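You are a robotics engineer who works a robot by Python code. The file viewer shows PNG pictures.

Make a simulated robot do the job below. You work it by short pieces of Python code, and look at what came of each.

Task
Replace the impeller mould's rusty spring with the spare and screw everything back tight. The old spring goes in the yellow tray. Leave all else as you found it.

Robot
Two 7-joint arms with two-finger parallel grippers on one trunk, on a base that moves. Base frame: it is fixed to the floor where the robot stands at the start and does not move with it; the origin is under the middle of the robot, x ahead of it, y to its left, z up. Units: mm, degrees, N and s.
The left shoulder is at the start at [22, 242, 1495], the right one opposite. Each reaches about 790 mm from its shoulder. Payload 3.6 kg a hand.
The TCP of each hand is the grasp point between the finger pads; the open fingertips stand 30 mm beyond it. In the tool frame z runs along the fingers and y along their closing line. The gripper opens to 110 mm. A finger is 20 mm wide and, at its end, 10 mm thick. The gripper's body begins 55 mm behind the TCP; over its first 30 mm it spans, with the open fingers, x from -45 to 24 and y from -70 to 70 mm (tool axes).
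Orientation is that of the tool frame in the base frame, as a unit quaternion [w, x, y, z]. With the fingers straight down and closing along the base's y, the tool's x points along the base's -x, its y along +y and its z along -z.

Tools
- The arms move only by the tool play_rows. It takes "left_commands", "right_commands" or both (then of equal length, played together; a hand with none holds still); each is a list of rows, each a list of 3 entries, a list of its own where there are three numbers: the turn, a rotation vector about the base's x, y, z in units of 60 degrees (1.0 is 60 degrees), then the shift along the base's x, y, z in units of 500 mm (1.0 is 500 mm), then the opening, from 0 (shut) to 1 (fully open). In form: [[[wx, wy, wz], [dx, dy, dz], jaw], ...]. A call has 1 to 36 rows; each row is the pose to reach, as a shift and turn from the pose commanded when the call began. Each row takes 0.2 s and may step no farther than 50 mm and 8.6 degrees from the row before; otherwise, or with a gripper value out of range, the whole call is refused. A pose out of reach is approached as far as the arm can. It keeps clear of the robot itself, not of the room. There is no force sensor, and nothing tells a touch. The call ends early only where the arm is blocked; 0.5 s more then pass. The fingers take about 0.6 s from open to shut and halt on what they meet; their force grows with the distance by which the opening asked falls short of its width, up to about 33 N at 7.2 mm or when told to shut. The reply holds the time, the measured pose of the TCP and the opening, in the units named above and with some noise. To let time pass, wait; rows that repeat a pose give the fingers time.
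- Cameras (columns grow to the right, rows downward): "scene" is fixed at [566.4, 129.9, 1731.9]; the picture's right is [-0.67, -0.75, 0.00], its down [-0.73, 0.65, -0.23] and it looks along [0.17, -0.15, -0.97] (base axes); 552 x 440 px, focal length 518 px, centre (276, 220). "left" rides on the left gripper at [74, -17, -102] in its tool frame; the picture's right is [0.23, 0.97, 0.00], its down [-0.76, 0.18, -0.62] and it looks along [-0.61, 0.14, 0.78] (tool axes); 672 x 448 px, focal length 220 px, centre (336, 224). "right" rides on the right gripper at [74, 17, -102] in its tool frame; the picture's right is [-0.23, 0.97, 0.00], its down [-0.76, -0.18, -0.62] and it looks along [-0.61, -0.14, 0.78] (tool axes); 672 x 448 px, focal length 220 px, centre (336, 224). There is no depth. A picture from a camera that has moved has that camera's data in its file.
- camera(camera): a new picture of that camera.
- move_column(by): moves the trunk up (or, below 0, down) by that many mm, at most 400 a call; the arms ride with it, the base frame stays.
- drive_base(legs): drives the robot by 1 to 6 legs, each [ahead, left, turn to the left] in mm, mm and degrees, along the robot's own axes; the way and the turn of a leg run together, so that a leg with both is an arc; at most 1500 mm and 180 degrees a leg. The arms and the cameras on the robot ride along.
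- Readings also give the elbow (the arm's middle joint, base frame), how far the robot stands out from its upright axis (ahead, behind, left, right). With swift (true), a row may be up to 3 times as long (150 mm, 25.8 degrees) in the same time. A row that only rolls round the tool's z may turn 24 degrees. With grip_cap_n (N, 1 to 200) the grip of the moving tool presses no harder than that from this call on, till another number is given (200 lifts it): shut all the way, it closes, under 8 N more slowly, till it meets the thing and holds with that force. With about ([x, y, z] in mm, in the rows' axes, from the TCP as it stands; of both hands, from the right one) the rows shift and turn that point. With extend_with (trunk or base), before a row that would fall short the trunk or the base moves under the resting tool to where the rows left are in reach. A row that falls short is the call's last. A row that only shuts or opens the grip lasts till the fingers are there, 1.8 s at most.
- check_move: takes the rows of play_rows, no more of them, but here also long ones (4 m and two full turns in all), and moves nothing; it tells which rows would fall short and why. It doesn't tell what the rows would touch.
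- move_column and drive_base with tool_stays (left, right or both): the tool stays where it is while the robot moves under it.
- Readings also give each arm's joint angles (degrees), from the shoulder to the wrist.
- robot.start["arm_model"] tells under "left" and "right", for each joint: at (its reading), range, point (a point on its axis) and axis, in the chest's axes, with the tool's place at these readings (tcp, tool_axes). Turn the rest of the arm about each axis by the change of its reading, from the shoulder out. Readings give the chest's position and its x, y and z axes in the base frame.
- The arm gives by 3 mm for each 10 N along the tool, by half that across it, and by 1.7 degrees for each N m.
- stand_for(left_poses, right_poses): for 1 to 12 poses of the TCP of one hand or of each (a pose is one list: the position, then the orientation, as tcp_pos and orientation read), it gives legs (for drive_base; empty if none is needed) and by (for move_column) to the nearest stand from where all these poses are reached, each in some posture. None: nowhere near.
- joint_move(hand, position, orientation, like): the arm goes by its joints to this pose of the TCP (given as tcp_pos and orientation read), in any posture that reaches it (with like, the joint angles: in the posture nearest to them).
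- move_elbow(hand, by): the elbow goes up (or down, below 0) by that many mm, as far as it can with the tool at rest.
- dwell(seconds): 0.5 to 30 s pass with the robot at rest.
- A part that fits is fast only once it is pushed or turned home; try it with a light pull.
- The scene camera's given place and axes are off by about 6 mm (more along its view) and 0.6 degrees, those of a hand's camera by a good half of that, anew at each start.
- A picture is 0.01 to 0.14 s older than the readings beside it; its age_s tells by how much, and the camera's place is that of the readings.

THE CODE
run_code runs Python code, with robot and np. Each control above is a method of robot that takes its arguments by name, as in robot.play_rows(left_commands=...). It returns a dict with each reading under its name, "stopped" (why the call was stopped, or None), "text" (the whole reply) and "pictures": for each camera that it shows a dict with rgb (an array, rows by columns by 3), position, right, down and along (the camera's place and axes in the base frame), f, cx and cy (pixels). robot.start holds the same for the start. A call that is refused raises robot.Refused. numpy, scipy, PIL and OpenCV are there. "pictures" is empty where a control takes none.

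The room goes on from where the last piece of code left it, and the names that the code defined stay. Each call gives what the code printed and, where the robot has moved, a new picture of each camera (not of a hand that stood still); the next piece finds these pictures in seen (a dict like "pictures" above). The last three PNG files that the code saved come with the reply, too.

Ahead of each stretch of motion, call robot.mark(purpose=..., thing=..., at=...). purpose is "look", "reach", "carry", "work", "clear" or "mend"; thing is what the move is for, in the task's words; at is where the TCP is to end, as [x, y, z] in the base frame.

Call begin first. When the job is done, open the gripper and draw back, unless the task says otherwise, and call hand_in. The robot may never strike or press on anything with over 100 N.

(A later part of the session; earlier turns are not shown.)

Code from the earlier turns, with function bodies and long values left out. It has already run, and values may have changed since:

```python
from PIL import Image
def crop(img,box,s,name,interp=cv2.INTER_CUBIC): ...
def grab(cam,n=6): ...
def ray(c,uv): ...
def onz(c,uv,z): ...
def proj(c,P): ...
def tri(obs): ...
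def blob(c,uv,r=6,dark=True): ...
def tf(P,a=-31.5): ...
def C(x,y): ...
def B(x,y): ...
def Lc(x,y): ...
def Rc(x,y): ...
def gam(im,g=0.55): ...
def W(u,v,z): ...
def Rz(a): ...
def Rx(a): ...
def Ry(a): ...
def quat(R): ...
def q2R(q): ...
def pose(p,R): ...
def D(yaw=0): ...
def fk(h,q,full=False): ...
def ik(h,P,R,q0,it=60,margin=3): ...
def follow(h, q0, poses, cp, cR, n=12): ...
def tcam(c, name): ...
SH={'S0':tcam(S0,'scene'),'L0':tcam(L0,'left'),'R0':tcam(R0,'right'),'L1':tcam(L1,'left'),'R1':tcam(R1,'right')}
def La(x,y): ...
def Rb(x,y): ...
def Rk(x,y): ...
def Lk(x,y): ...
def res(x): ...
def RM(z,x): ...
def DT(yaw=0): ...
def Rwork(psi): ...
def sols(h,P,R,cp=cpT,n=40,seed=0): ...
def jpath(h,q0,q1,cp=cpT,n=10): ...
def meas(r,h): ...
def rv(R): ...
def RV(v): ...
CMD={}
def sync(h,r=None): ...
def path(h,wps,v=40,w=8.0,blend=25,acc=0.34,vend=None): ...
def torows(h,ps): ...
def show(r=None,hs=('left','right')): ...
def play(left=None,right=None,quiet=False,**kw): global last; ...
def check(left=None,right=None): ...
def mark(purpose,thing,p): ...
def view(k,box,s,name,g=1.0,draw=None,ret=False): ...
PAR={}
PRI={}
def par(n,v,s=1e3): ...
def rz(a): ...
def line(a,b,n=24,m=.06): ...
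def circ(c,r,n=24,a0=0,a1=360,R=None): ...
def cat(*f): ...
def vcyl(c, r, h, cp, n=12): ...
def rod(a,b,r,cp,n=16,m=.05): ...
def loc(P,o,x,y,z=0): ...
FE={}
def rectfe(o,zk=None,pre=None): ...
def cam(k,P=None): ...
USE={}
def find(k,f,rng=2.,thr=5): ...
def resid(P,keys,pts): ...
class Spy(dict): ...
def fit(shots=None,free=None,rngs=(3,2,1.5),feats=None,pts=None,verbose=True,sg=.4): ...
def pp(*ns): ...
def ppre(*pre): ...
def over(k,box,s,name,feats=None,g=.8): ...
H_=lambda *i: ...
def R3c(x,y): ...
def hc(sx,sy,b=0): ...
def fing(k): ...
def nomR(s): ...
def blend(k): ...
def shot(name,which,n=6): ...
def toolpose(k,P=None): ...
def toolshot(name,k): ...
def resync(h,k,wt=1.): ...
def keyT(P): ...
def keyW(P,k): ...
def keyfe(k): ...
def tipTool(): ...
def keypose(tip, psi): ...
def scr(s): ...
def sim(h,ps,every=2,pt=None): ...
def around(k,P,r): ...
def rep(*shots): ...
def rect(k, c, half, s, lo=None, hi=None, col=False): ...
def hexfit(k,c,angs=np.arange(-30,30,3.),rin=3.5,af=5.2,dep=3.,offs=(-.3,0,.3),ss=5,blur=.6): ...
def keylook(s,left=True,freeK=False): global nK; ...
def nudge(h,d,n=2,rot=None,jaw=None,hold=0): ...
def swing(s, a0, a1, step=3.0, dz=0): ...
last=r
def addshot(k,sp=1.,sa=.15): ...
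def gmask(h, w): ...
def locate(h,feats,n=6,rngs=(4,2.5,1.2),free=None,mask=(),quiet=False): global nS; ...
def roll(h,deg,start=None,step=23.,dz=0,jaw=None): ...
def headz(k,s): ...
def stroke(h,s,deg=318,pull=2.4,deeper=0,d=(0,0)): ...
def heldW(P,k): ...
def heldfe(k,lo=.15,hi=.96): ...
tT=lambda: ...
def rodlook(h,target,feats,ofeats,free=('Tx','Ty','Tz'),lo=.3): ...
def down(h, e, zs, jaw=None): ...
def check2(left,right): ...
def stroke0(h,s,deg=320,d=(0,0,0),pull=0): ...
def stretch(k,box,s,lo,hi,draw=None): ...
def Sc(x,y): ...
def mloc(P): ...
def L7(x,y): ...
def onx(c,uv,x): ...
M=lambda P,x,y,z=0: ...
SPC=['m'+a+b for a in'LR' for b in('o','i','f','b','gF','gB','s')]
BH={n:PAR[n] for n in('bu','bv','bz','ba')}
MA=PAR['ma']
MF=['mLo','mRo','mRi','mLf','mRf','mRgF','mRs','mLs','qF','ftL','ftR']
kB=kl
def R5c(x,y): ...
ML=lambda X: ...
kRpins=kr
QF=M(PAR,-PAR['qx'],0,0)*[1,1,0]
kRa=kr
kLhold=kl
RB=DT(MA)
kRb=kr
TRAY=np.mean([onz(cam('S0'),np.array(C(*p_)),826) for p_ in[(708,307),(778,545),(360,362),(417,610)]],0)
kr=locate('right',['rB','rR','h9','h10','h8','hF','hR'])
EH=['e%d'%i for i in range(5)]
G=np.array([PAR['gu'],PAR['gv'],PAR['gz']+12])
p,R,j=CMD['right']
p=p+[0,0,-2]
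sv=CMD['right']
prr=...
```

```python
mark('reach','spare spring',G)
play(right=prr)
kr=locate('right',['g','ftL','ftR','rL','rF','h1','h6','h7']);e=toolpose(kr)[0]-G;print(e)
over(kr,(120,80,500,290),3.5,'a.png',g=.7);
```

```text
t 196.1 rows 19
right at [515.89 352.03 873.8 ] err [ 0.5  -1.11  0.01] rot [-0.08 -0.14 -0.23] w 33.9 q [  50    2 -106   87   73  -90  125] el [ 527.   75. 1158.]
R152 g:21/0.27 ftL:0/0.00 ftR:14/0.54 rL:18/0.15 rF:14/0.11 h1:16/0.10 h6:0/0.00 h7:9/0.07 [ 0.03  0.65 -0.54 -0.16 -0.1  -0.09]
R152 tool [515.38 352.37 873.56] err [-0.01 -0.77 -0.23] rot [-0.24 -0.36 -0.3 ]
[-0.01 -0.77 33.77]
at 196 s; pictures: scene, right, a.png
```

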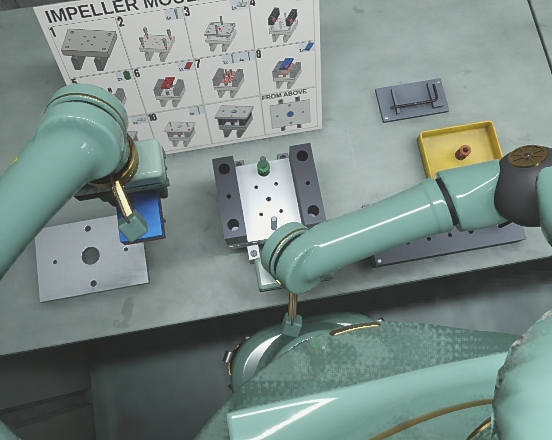

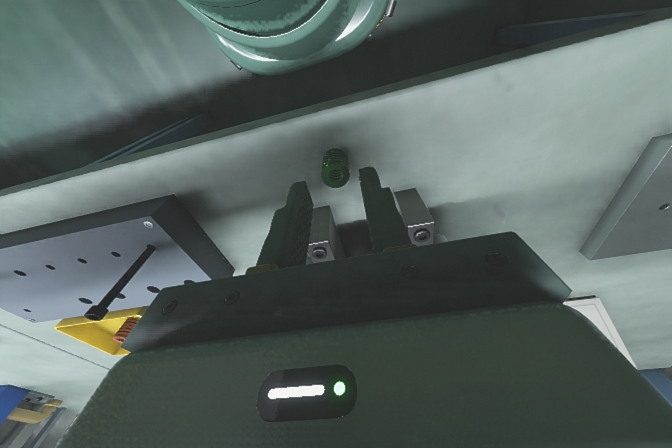

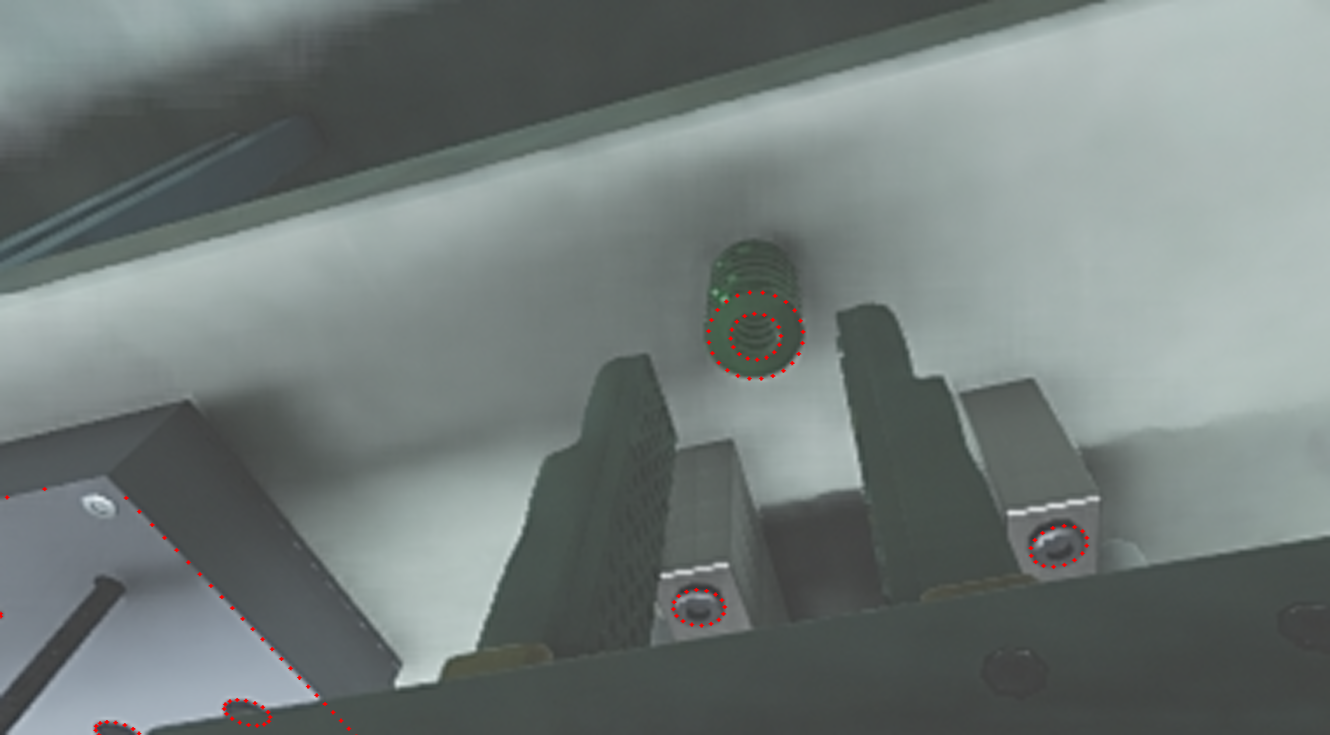

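```python
resync('right',kr)
prr=path('right',[(G,DT(MA),28)],v=16);prr+=[(G,DT(MA),23),(G,DT(MA),0)]
play(right=prr)
FE['gc']=lambda P,cp:vcyl([P['gu'],P['gv'],P['gz']],P['gr'],26,cp,16)
kr=locate('right',['rL','rF','h1','ftL']);print(toolpose(kr)[0]-G)
over(kr,(280,140,400,240),8,'a.png',['g','gc'],g=.55);
```

```text
t 198.3 rows 7
right at [514.44 353.25 840.1 ] err [-0.95  0.11  0.31] rot [0.22 0.06 0.13] w 19.0 q [  46    1 -106   80   69  -84  119] el [ 513.   83. 1146.]
R153 rL:9/0.06 rF:8/0.12 h1:16/0.19 ftL:0/0.00 [-0.37 -0.    0.35  0.   -0.05  0.03]
R153 tool [513.91 353.16 840.38] err [-1.48  0.03  0.59] rot [ 0.18 -0.05  0.21]
[-1.48  0.03  0.59]
at 198 s; pictures: scene, right, a.png
```

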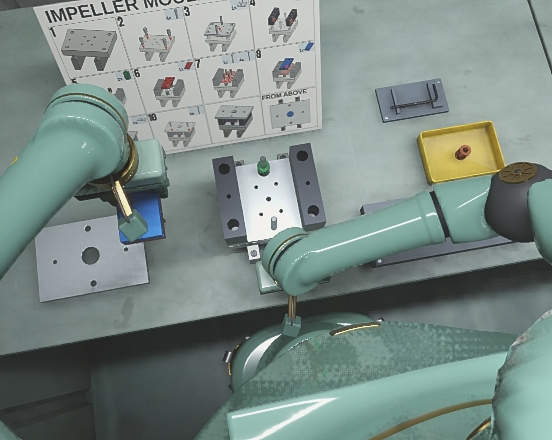

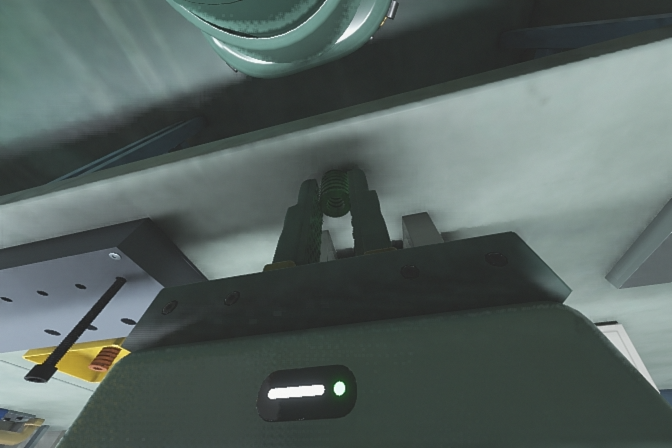

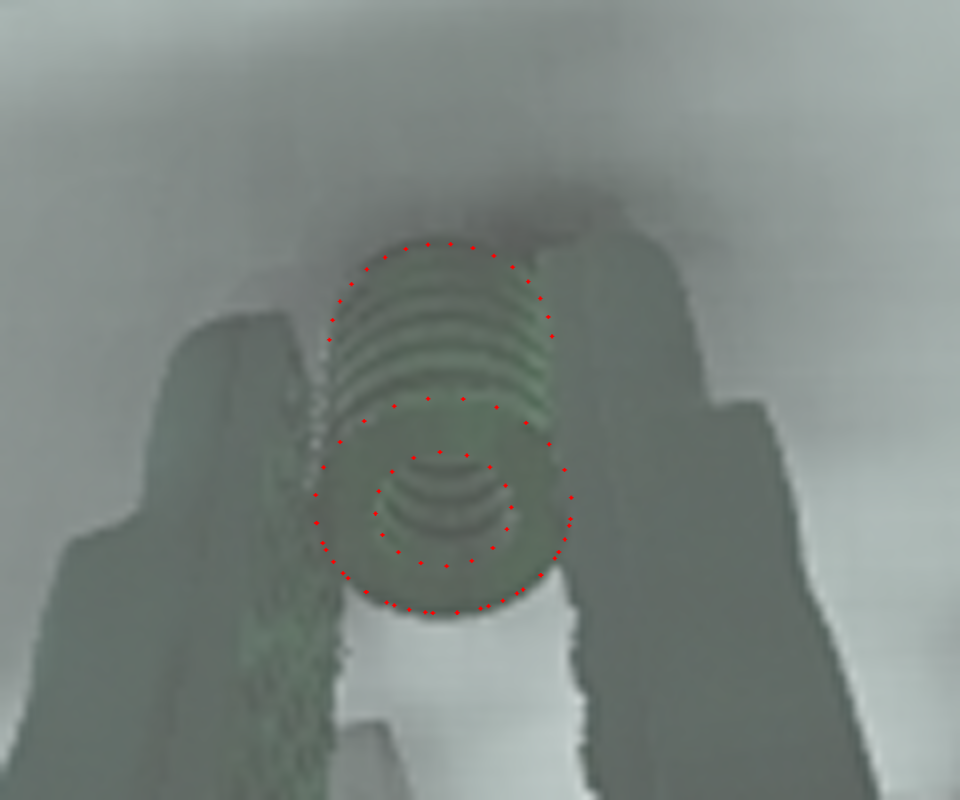

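```python
pg,Rg=toolpose(kr);sT=Rg.T@(np.array([PAR['gu'],PAR['gv'],PAR['gz']-26.3])-pg);sT[1]=0;print(sT)
resync('right',kr)
PT_=M(PAR,-PAR['qx'],0,PAR['qz']);Rs=Rg.copy()
Ph=PT_+[0,0,5]-Rs@sT
mark('carry','spare spring',QF+[0,0,927])
prr=path('right',[(G+[0,0,120],Rs,0),(Ph+[-40,-4,14],Rs,0),(Ph+[-5,0,8],Rs,0),(Ph,Rs,0)],v=32,blend=14)
for a in prr:print((a[0]+Rs@sT).round(0),end='')
play(right=prr)
SPF=['mRo','mLo','mLf','mRf','mLgF','mRgF','mLs','ftL','ftR']
def sprlook():
    k=locate('right',SPF);p,R=toolpose(k);b=p+R@sT;print('bottom-post',b-PT_)
    FE['sp']=lambda P,cp:vcyl(b+[0,0,26.3],9.9,26.3,cp,16)
    FE['postsides']=lambda P,cp:rod(PT_-[0,0,1],PT_-[0,0,50],4,cp)
    shot('Lx','left',6);SH['Lx']['p']=SH[kLhold]['p'];SH['Lx']['R']=SH[kLhold]['R']
    for i in range(6):PAR['Lx.%d'%i]=PAR['%s.%d'%(kLhold,i)]
    Image.fromarray(np.hstack([over(q,around(q,PT_,45),9,None,['sp','qF','postsides'],.6) for q in(k,'Lx')])).save('a.png')
    return k,b-PT_
kr,e=sprlook()
```

```text
[-1.45  0.   38.89]
[516. 353. 811.][516. 353. 830.][516. 353. 859.][516. 353. 887.][518. 353. 915.][531. 356. 938.][549. 360. 960.][573. 364. 966.][590. 366. 960.][597. 366. 955.]t 200.9 rows 10
right at [595.62 366.99 993.1 ] err [ 0.05  1.09 -0.56] rot [ 0.07  0.   -0.07] w 19.0 q [  64    3  -96   91   94 -101  124] el [ 577.   79. 1227.]
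R154 mRo:11/0.06 mLo:19/0.10 mLf:12/0.12 mRf:10/0.06 mLgF:24/0.07 mRgF:24/0.17 mLs:16/0.16 ftL:16/0.12 ftR:16/0.18 [-0.36  0.08  0.39 -0.11  0.11  0.04]
R154 tool [595.5  366.52 993.55] err [-0.07  0.63 -0.11] rot [-0.04  0.08 -0.02]
bottom-post [-0.12  0.6   4.89]
Traceback (most recent call last):
  File "code86", line 19, in <module>
    kr,e=sprlook()
         ~~~~~~~^^
  File "code86", line 17, in sprlook
    Image.fromarray(np.hstack([over(q,around(q,PT_,45),9,None,['sp','qF','postsides'],.6) for q in(k,'Lx')])).save('a.png')
                    ~~~~~~~~~^^^^^^^^^^^^^^^^^^^^^^^^^^^^^^^^^^^^^^^^^^^^^^^^^^^^^^^^^^^^^^^^^^^^^^^^^^^^^^^
ValueError: all the input array dimensions except for the concatenation axis must match exactly, but along dimension 0, the array at index 0 has size 810 and the array at index 1 has size 801
at 201 s; pictures: scene, right
```

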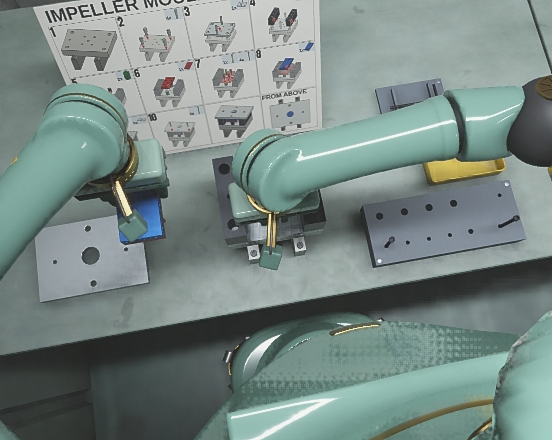

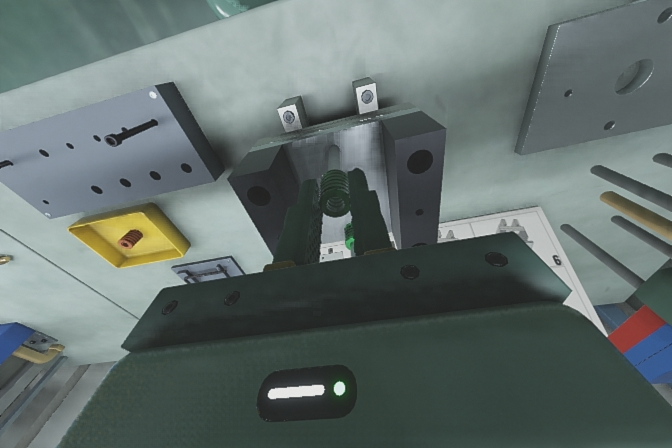

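```python
def around(k,P,r):
    u,v=np.round(proj(cam(k),P)).astype(int);return (u-r,v-r,u+r,v+r)
kr,e=sprlook()
```

```text
R155 mRo:11/0.06 mLo:19/0.11 mLf:12/0.12 mRf:10/0.07 mLgF:24/0.08 mRgF:24/0.16 mLs:16/0.15 ftL:16/0.12 ftR:16/0.18 [-0.36  0.08  0.39 -0.11  0.11  0.04]
R155 tool [595.5  366.52 993.55] err [-0.07  0.63 -0.11] rot [-0.04  0.08 -0.02]
bottom-post [-0.12  0.6   4.89]
at 201 s; pictures: a.png
```

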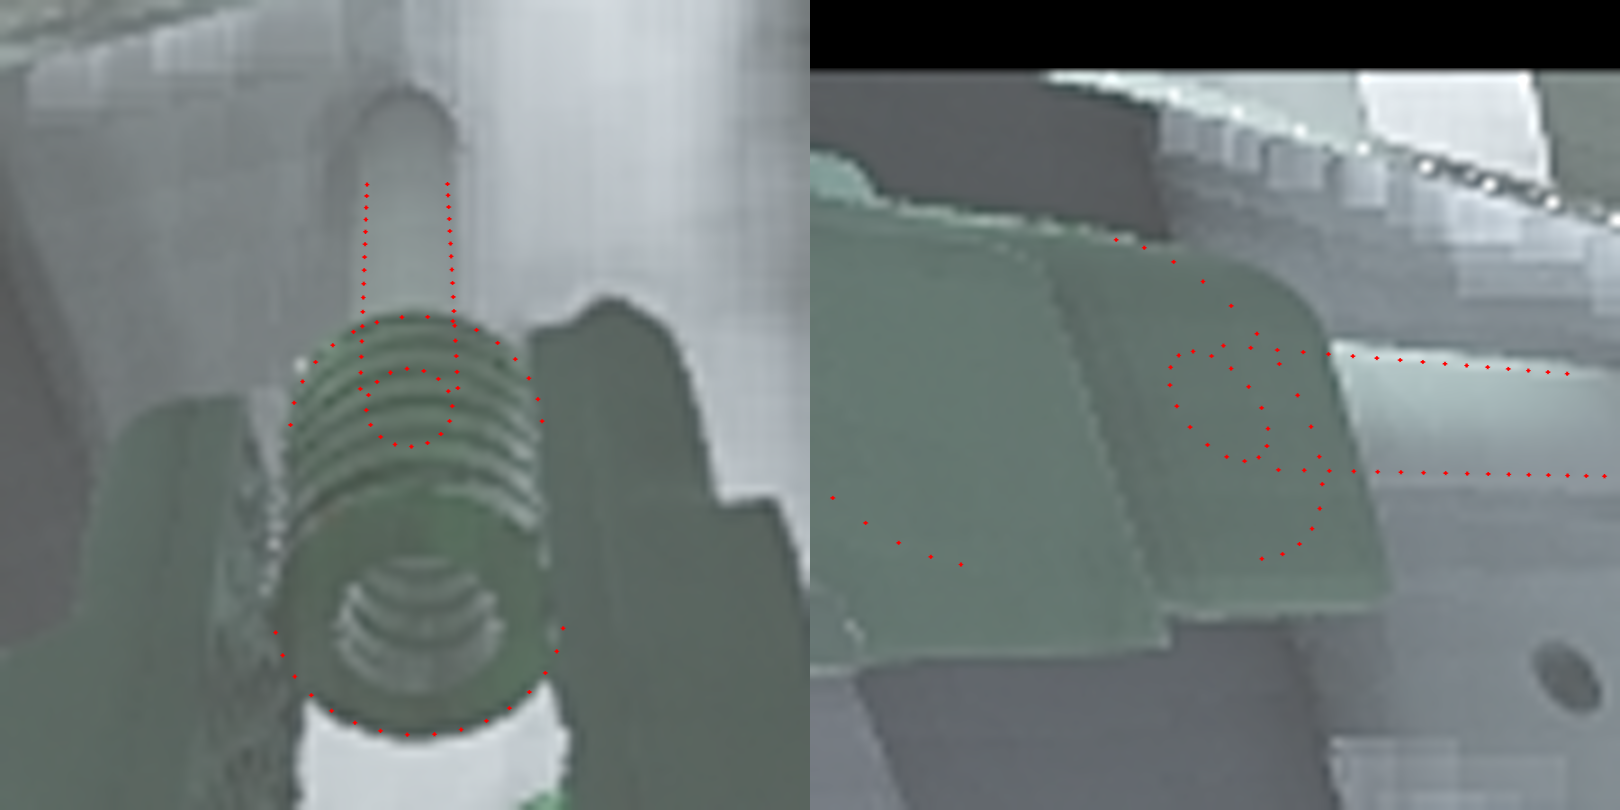

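```python
kRc=kr
play(right=down('right',e,(3,.5,-2,-4.5,-7)))
kr,e=sprlook()
```

```text
t 202.3 rows 5
right at [595.74 365.07 981.8 ] err [ 0.04 -0.23  0.03] rot [ 0.15  0.14 -0.07] w 19.0 q [  63    3  -96   90   92 -100  122] el [ 576.   82. 1223.]
R156 mRo:10/0.09 mLo:17/0.11 mLf:11/0.07 mRf:7/0.07 mLgF:24/0.05 mRgF:21/0.17 mLs:16/0.19 ftL:16/0.17 ftR:16/0.13 [ 1.09  0.56 -0.44 -0.04  0.06 -0.02]
R156 tool [595.75 365.4  981.45] err [ 0.06  0.1  -0.32] rot [ 0.02  0.12 -0.02]
bottom-post [ 0.1  -0.49 -7.21]
at 202 s; pictures: scene, right, a.png
```

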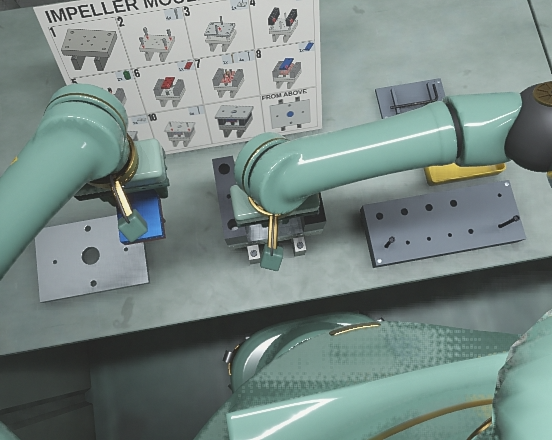

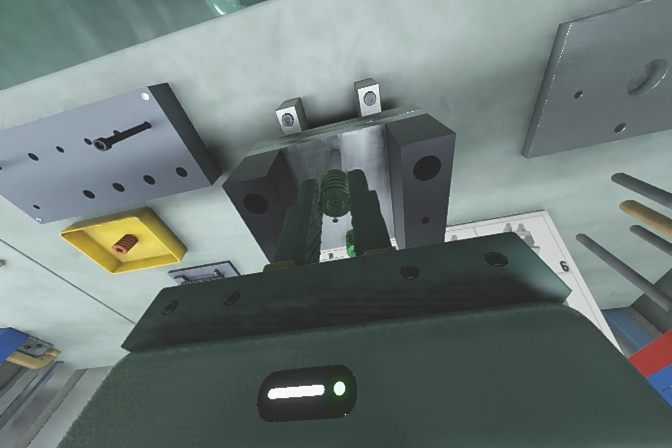

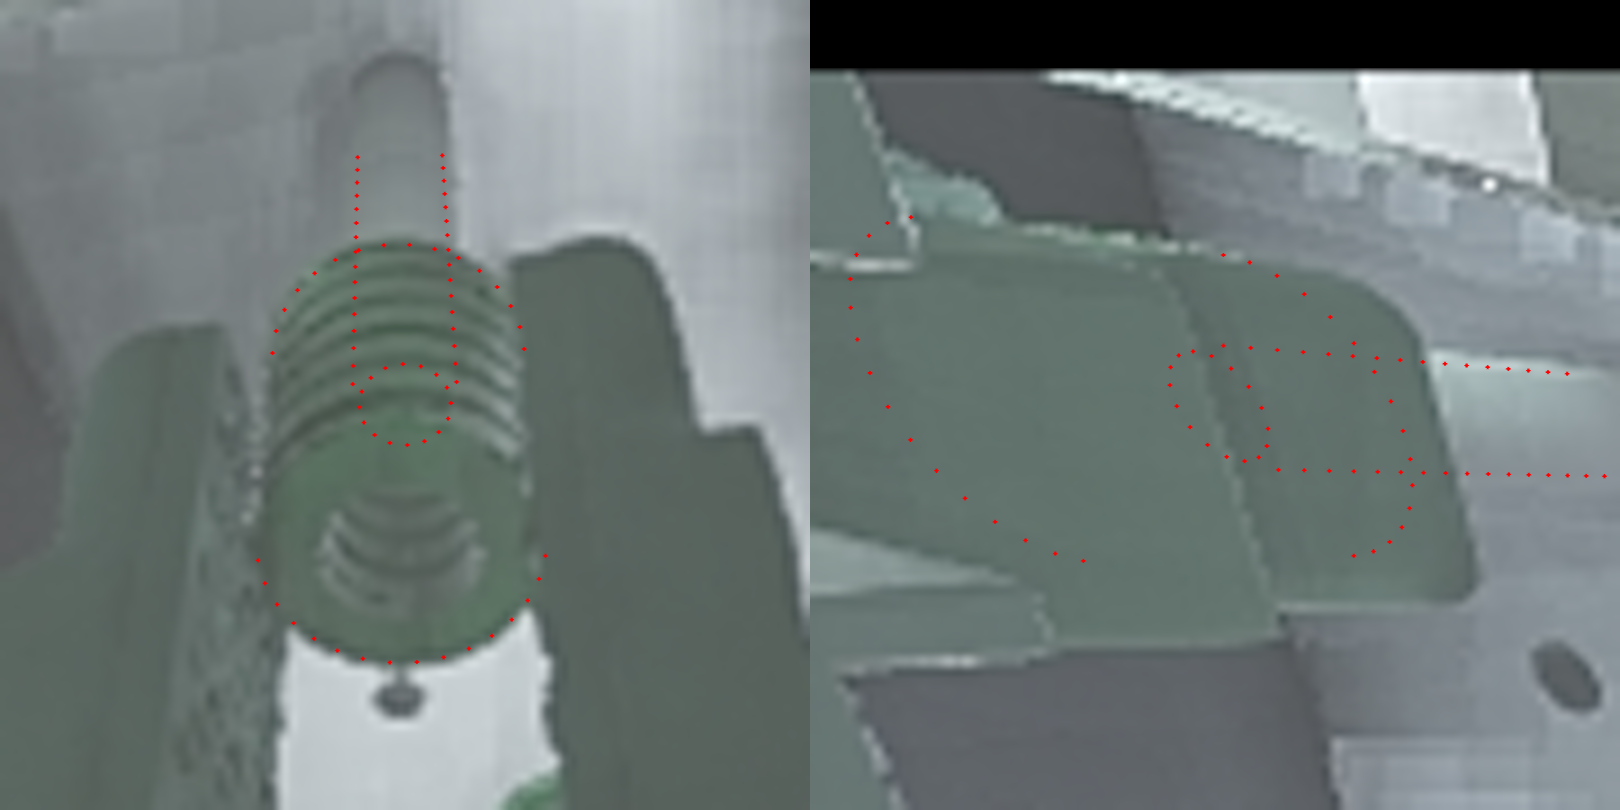

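```python
kRd=kr
play(right=down('right',e*[.5,.5,1],(-13,-25,-40,-52,-59,-62.4)))
kr=locate('right',['mRo','mLo','mLf','mRf','mLgF','mRgF','ftL','ftR']);p,R=toolpose(kr);print(p+R@sT-PT_)
Image.fromarray(np.hstack([view(q,(260,110,420,270),5,None,.55) for q in(kRb,kr)])).save('a.png')
```

```text
t 203.6 rows 6
right at [594.87 366.88 927.8 ] err [-0.78  1.34  1.22] rot [0.07 0.   0.07] w 19.0 q [ 57   1 -98  81  84 -93 116] el [ 556.   92. 1196.]
R157 mRo:5/0.17 mLo:6/0.07 mLf:4/0.07 mRf:0/0.00 mLgF:24/0.13 mRgF:14/0.16 ftL:16/0.18 ftR:14/0.34 [ 0.04 -0.48 -0.28 -0.13  0.    0.07]
R157 tool [595.31 366.19 927.34] err [-0.33  0.65  0.75] rot [-0.08  0.03  0.  ]
[ -0.28   0.24 -61.32]
at 204 s; pictures: scene, right, a.png
```

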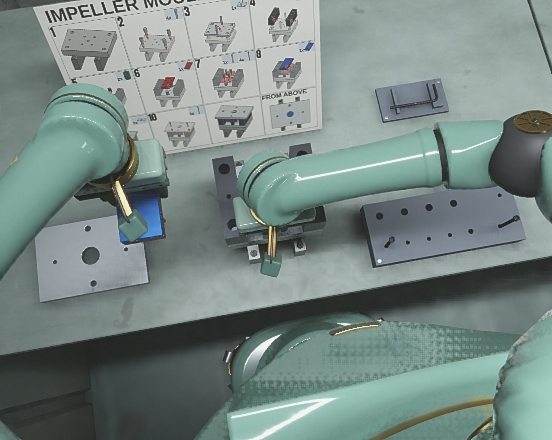

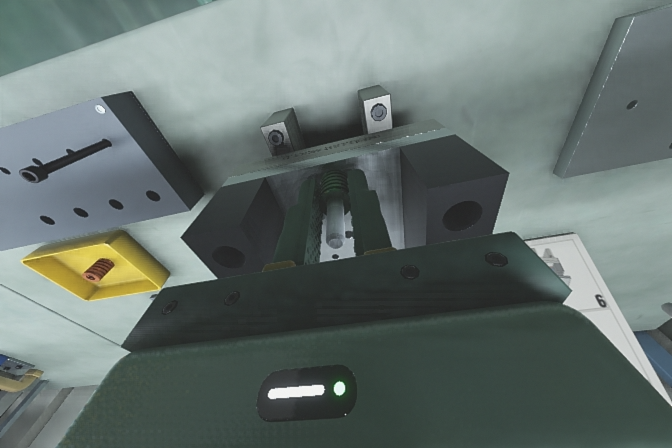

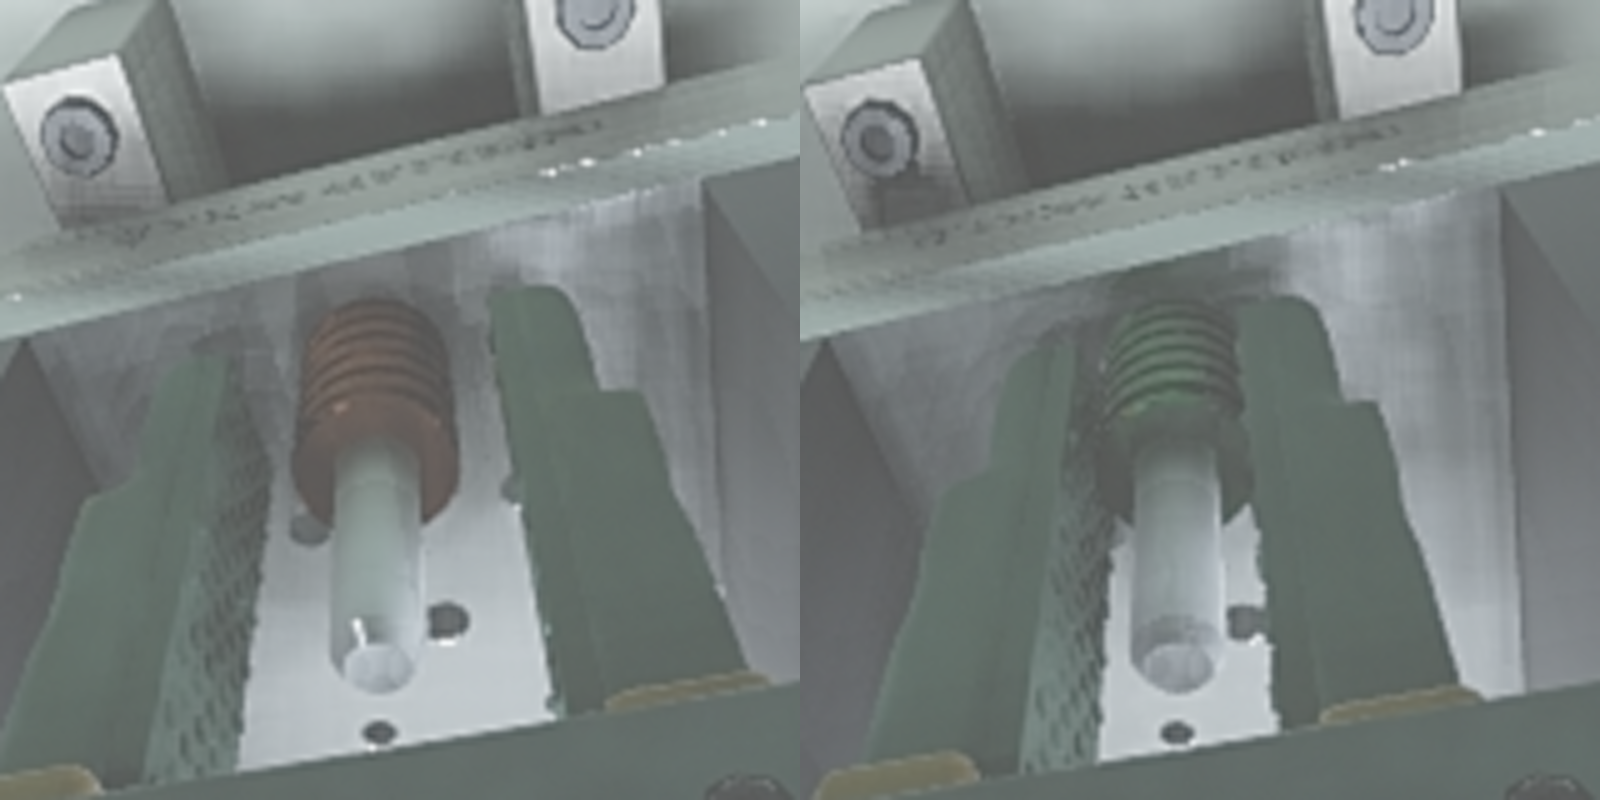

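```python
resync('right',kr);resync('left',kLhold)
p,R,j=CMD['right'];p=p+[0,0,-.8]
prr=[(p,R,0),(p,R,32)];sv=CMD['right'];CMD['right']=list(prr[-1])
prr+=path('right',[(p+[0,0,75],R,32),([582,250,1000],DT(-18),20),([578,220,948],DT(-25),18)],v=32,blend=14)
CMD['right']=sv
pB,RBg=toolpose(kB);pB=pB+np.array([BH['bu']-PAR['bu'],BH['bv']-PAR['bv'],0]);print(pB,rv(RBg@RB.T))
pl=[tuple(CMD['left'])]*6+path('left',[(pB+[0,0,115],RBg,0)],v=26,acc=.25)
sim('right',prr,2)
mark('carry','ejector plates',pB)
if check2(pl,prr): play(left=pl,right=prr)
kl=locate('left',[f for f in MF if f not in('qF','mLs')]);el=toolpose(kl)[0]-pB;print(el)
kr=locate('right',['mRo','mRi','mRf','mRgF','mRs','mLv','ftL','ftR','rL','rB','h6','h7','h1']+EH)
over(kr,(400,20,672,290),4.5,'a.png',g=.6);
```

```text
[647.82 365.14 944.49] [0.22 0.06 0.01]
0 [595. 366. 927.]  cam [ 522.  384. 1029.] [ 57.   1. -98.  81.  84. -93. 116.] 0.0
2 [595. 366. 937.]  cam [ 522.  384. 1039.] [ 58.   1. -97.  83.  85. -95. 117.] 0.2
4 [595. 366. 990.]  cam [ 522.  384. 1092.] [  64.    2.  -96.   90.   93. -101.  124.] 0.0
6 [ 590.  315. 1001.]  cam [ 520.  343. 1103.] [  65.   12.  -96.  102.   94. -102.  133.] 0.0
8 [582. 254. 998.]  cam [ 518.  292. 1100.] [  65.   23.  -97.  111.   91. -100.  141.] 0.0
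10 [579. 225. 957.]  cam [ 519.  270. 1059.] [ 59.  28. -98. 110.  83. -95. 141.] 0.0
11 [578. 220. 948.]  cam [ 519.  266. 1050.] [ 58.  28. -98. 109.  82. -94. 141.] 0.0
every row is in reach
t 207.4 rows 16
left at [ 647.09  366.63 1057.7 ] err [-0.73  1.49 -1.79] rot [-0.03  0.11  0.01] w 55.9 q [  52   20  -67  105  104 -133  120] el [ 534.  627. 1193.]
right at [575.51 217.8  947.8 ] err [-2.49 -2.2  -0.2 ] rot [ 0.22  0.24 -0.37] w 18.3 q [ 58  29 -98 110  82 -94 141] el [ 541.  -61. 1209.]
L158 mLo:18/0.07 mRo:24/0.04 mRi:16/0.13 mLf:9/0.08 mRf:11/0.12 mRgF:24/0.10 mRs:16/0.07 ftL:16/0.11 ftR:16/0.13 [-0.63  0.54  0.15 -0.15 -0.04 -0.09]
L158 tool [ 645.89  365.94 1057.47] err [-1.93  0.8  -2.02] rot [-0.16  0.1  -0.06]
[ -1.93   0.8  112.98]
R159 mRo:13/0.03 mRi:22/0.27 mRf:9/0.13 mRgF:24/0.14 mRs:16/0.14 mLv:0/0.00 ftL:0/0.00 ftR:16/0.26 rL:24/0.04 rB:5/0.02 h6:0/0.00 h7:5/0.07 h1:16/0.11 e0:7/0.52 e1:8/0.43 e2:16/0.20 e3:8/0.42 e4:16/0.23 [ 0.51  0.5  -0.52 -0.16 -0.02 -0.04]
R159 tool [575.76 218.1  947.44] err [-2.24 -1.9  -0.56] rot [ 0.02  0.2  -0.4 ]
at 207 s; pictures: scene, right, left, a.png
```

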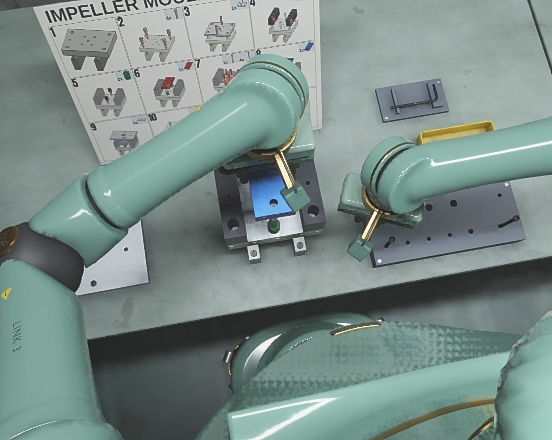

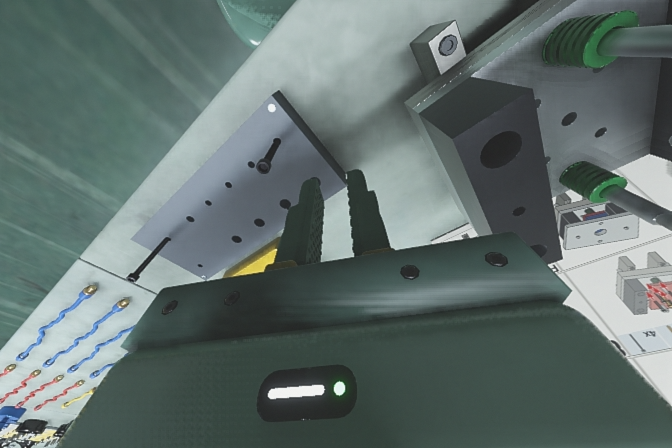

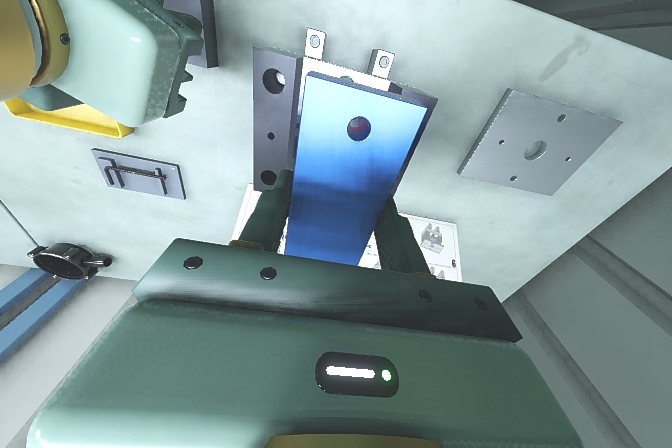

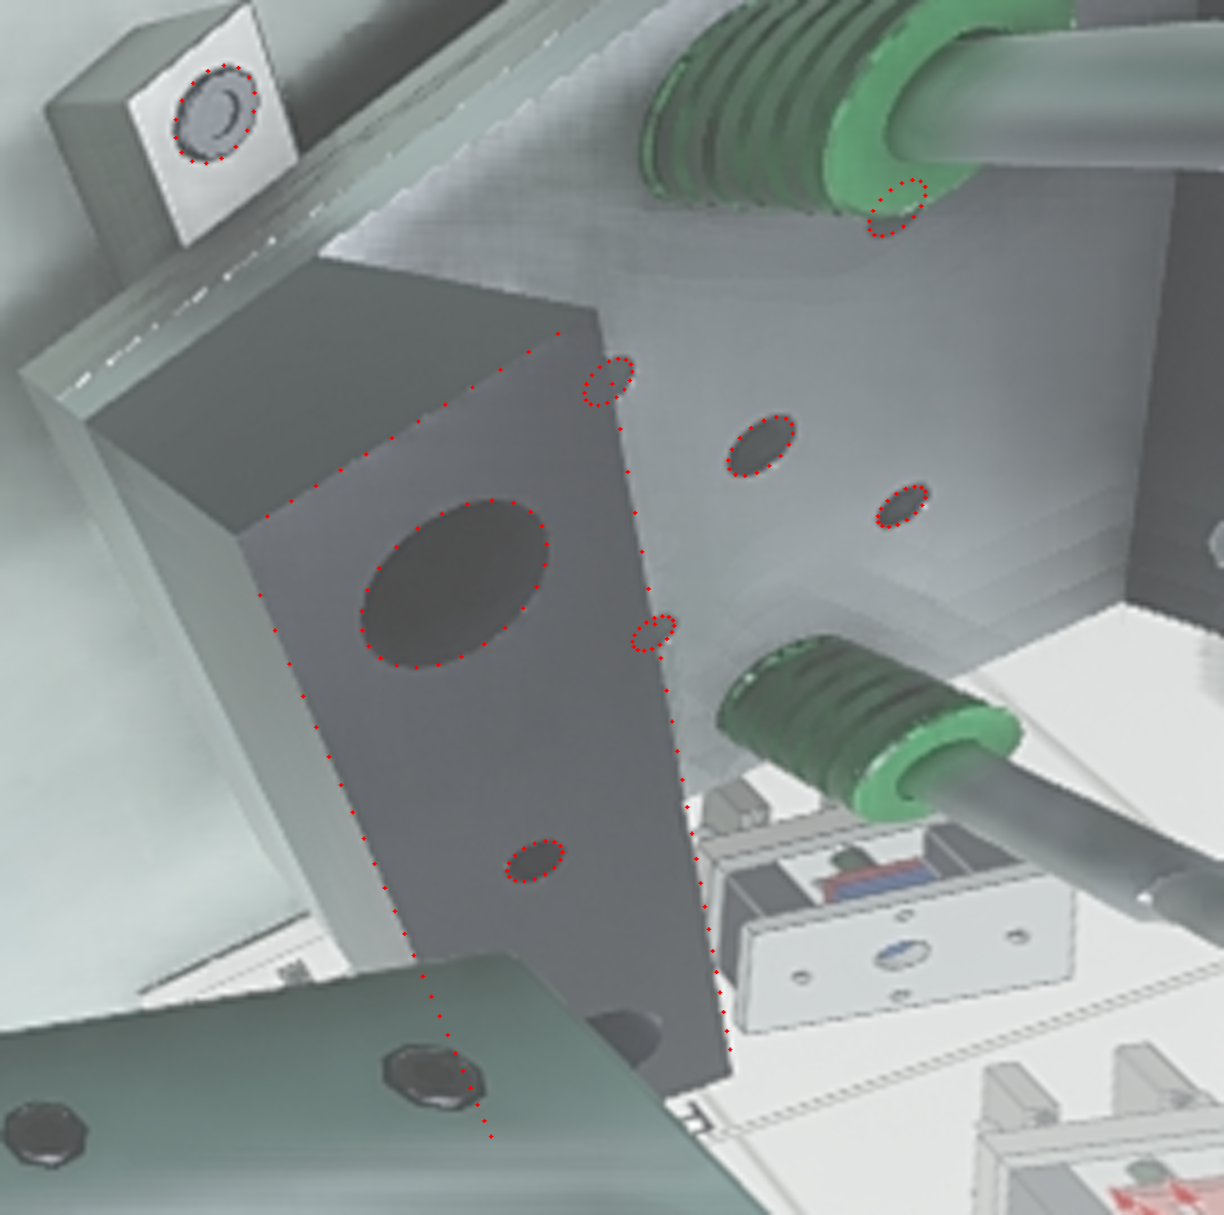

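```python
kRobs=kr;kLa=kl;resync('left',kl)
play(left=path('left',[(pB+[0,0,46],RBg,0)],v=18,acc=.3))
MFL=[f for f in MF if f not in('qF','mLs')]
OBS=['mRo','mRi','mRf','mRgF','mRs','ftR','rL','h1']
PXY=[(-24,17),(-24,-17),(24,17),(24,-17),(0,0)]
for i in range(5):par('n%dx'%i,0,1);par('n%dy'%i,0,1)
par('nz',849.5,2);par('nr',2.5,.5);par('nc',3.6,.6)
def pinW(P,k,i):
    p,R=toolpose(k,P);x,y=PXY[i];T=lambda X:p+R@(RBg.T@(X-pB))
    return T(M(P,x,y,914.3-P['mz'])),T(M(P,x+P['n%dx'%i],y+P['n%dy'%i],P['nz']-P['mz']))
def pinfe(k,hi=.9,lo=.45):
    out=[]
    for i in range(5):
        def side(P,cp,i=i):
            a,b=pinW(P,k,i);return rod(a+(b-a)*lo,a+(b-a)*hi,P['nr'] if i<4 else P['nc'],cp,14,0)
        FE['N%d%s'%(i,k)]=side;out.append('N%d%s'%(i,k))
        FE['Nt%d%s'%(i,k)]=lambda P,cp,i=i:circ(pinW(P,k,i)[1],(P['nr'] if i<4 else P['nc'])-.8,10)
    return out
def packlook(show=True):
    k=locate('left',MFL,quiet=True);p,R=toolpose(k);print(k,'pack',p-pB,'rot',rv(R@RBg.T),'err',p-CMD['left'][0],'w',last['left_width'])
    ko=locate('right',OBS,quiet=True);pf=pinfe(k)
    Image.fromarray(np.hstack([view(ko,(520,30,672,200),6,None,.6),over(ko,(520,30,672,200),6,None,pf+['Nt%d%s'%(i,k) for i in range(5)]+EH,.6)])).save('a.png')
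    return k,ko,p-pB
kl,kr,el=packlook();kLb,kRe=kl,kr
over(kRc,(540,130,672,320),6,'b.png',pinfe(kLhold)+['Nt%d%s'%(i,kLhold) for i in range(5)],.7);
```

```text
t 209.2 rows 7
left at [649.09 365.86 991.4 ] err [1.27 0.72 0.91] rot [-0.16 -0.28 -0.1 ] w 55.9 q [  43   18  -64   98   88 -125  107] el [ 509.  616. 1152.]
L160 pack [ 1.02  1.66 46.83] rot [-0.21 -0.34 -0.05] err [1.02 1.66 0.83] w 55.9
at 209 s; pictures: scene, left, a.png, b.png
```

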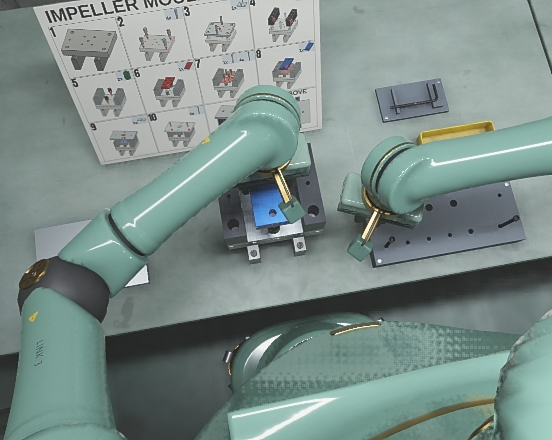

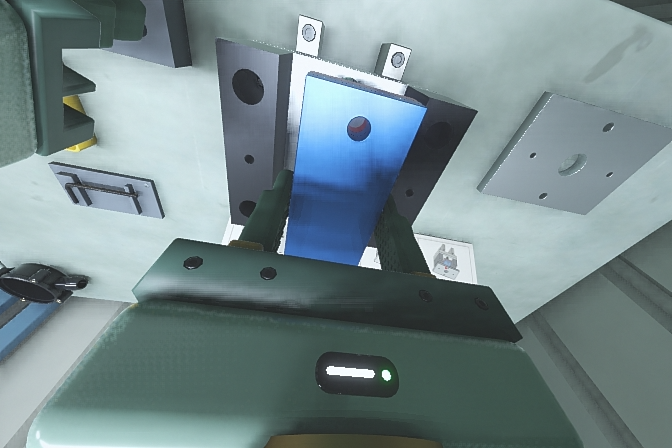

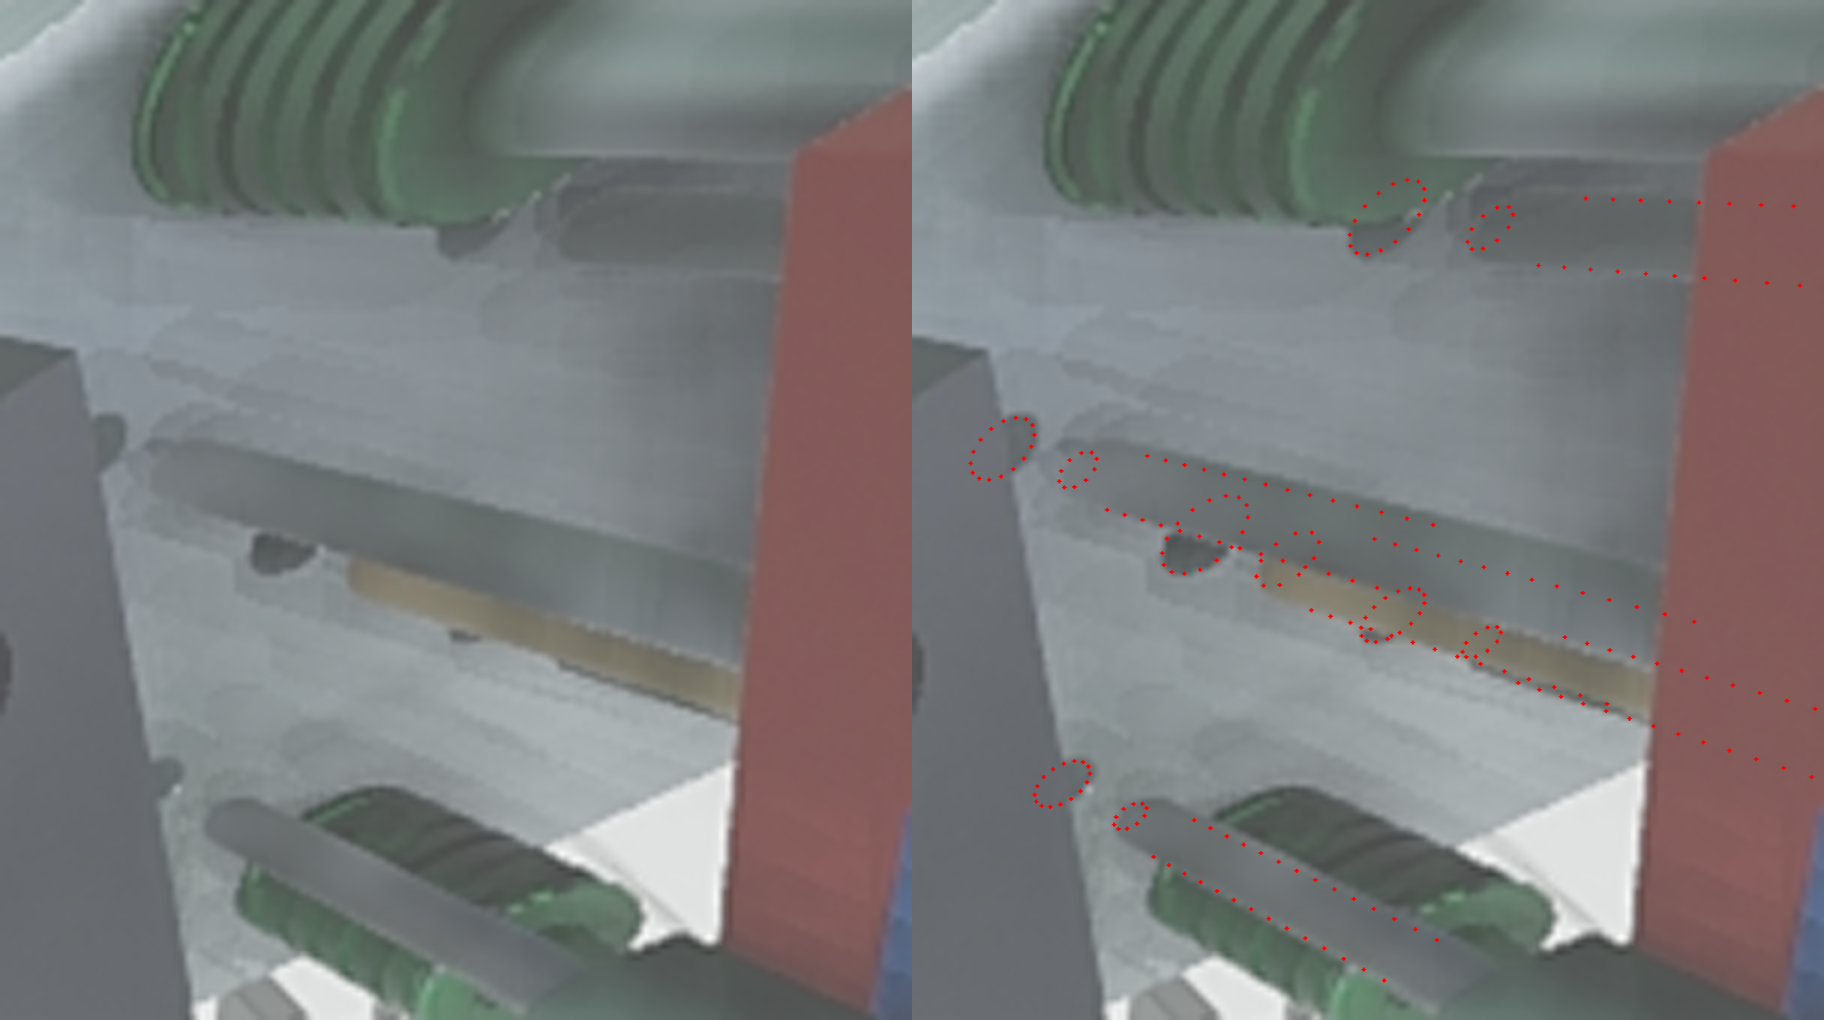

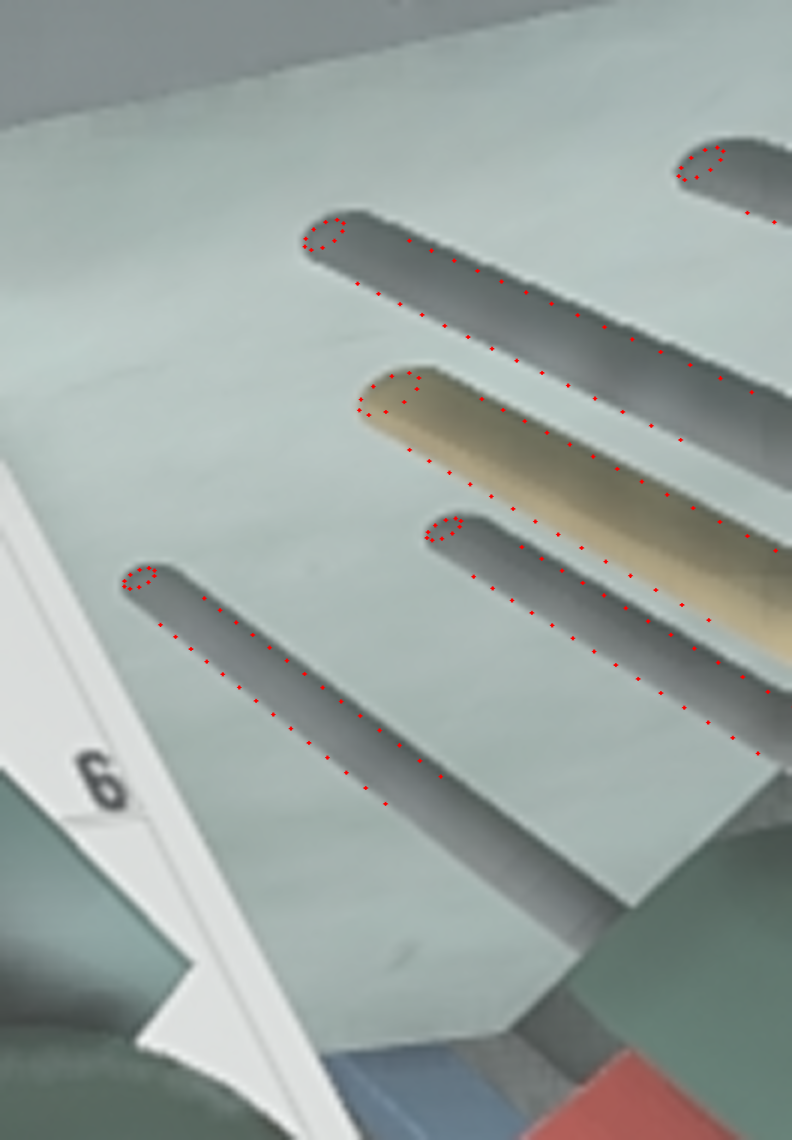

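```python
resync('left',kl)
play(left=[(pB+[.2,.3,z],RBg,0) for z in(45,42.8,41.8)])
kl,kr,el=packlook()
print([ (pinW(PAR,kl,i)[1]-M(PAR,*PXY[i],-PAR['mH'])).round(2) for i in(0,3,4)])
```

```text
t 210.2 rows 3
left at [647.2  363.77 985.3 ] err [-0.82 -1.67 -0.99] rot [ 0.05  0.25 -0.1 ] w 55.9 q [  42   17  -65   97   87 -124  107] el [ 505.  614. 1149.]
L162 pack [-0.19 -0.48 41.26] rot [-0.14  0.17 -0.07] err [-0.39 -0.78 -0.54] w 55.9
[array([-0.45, -0.68,  3.16]), array([-0.5 , -0.74,  3.1 ]), array([-0.48, -0.71,  3.13])]
at 210 s; pictures: scene, left, a.png
```

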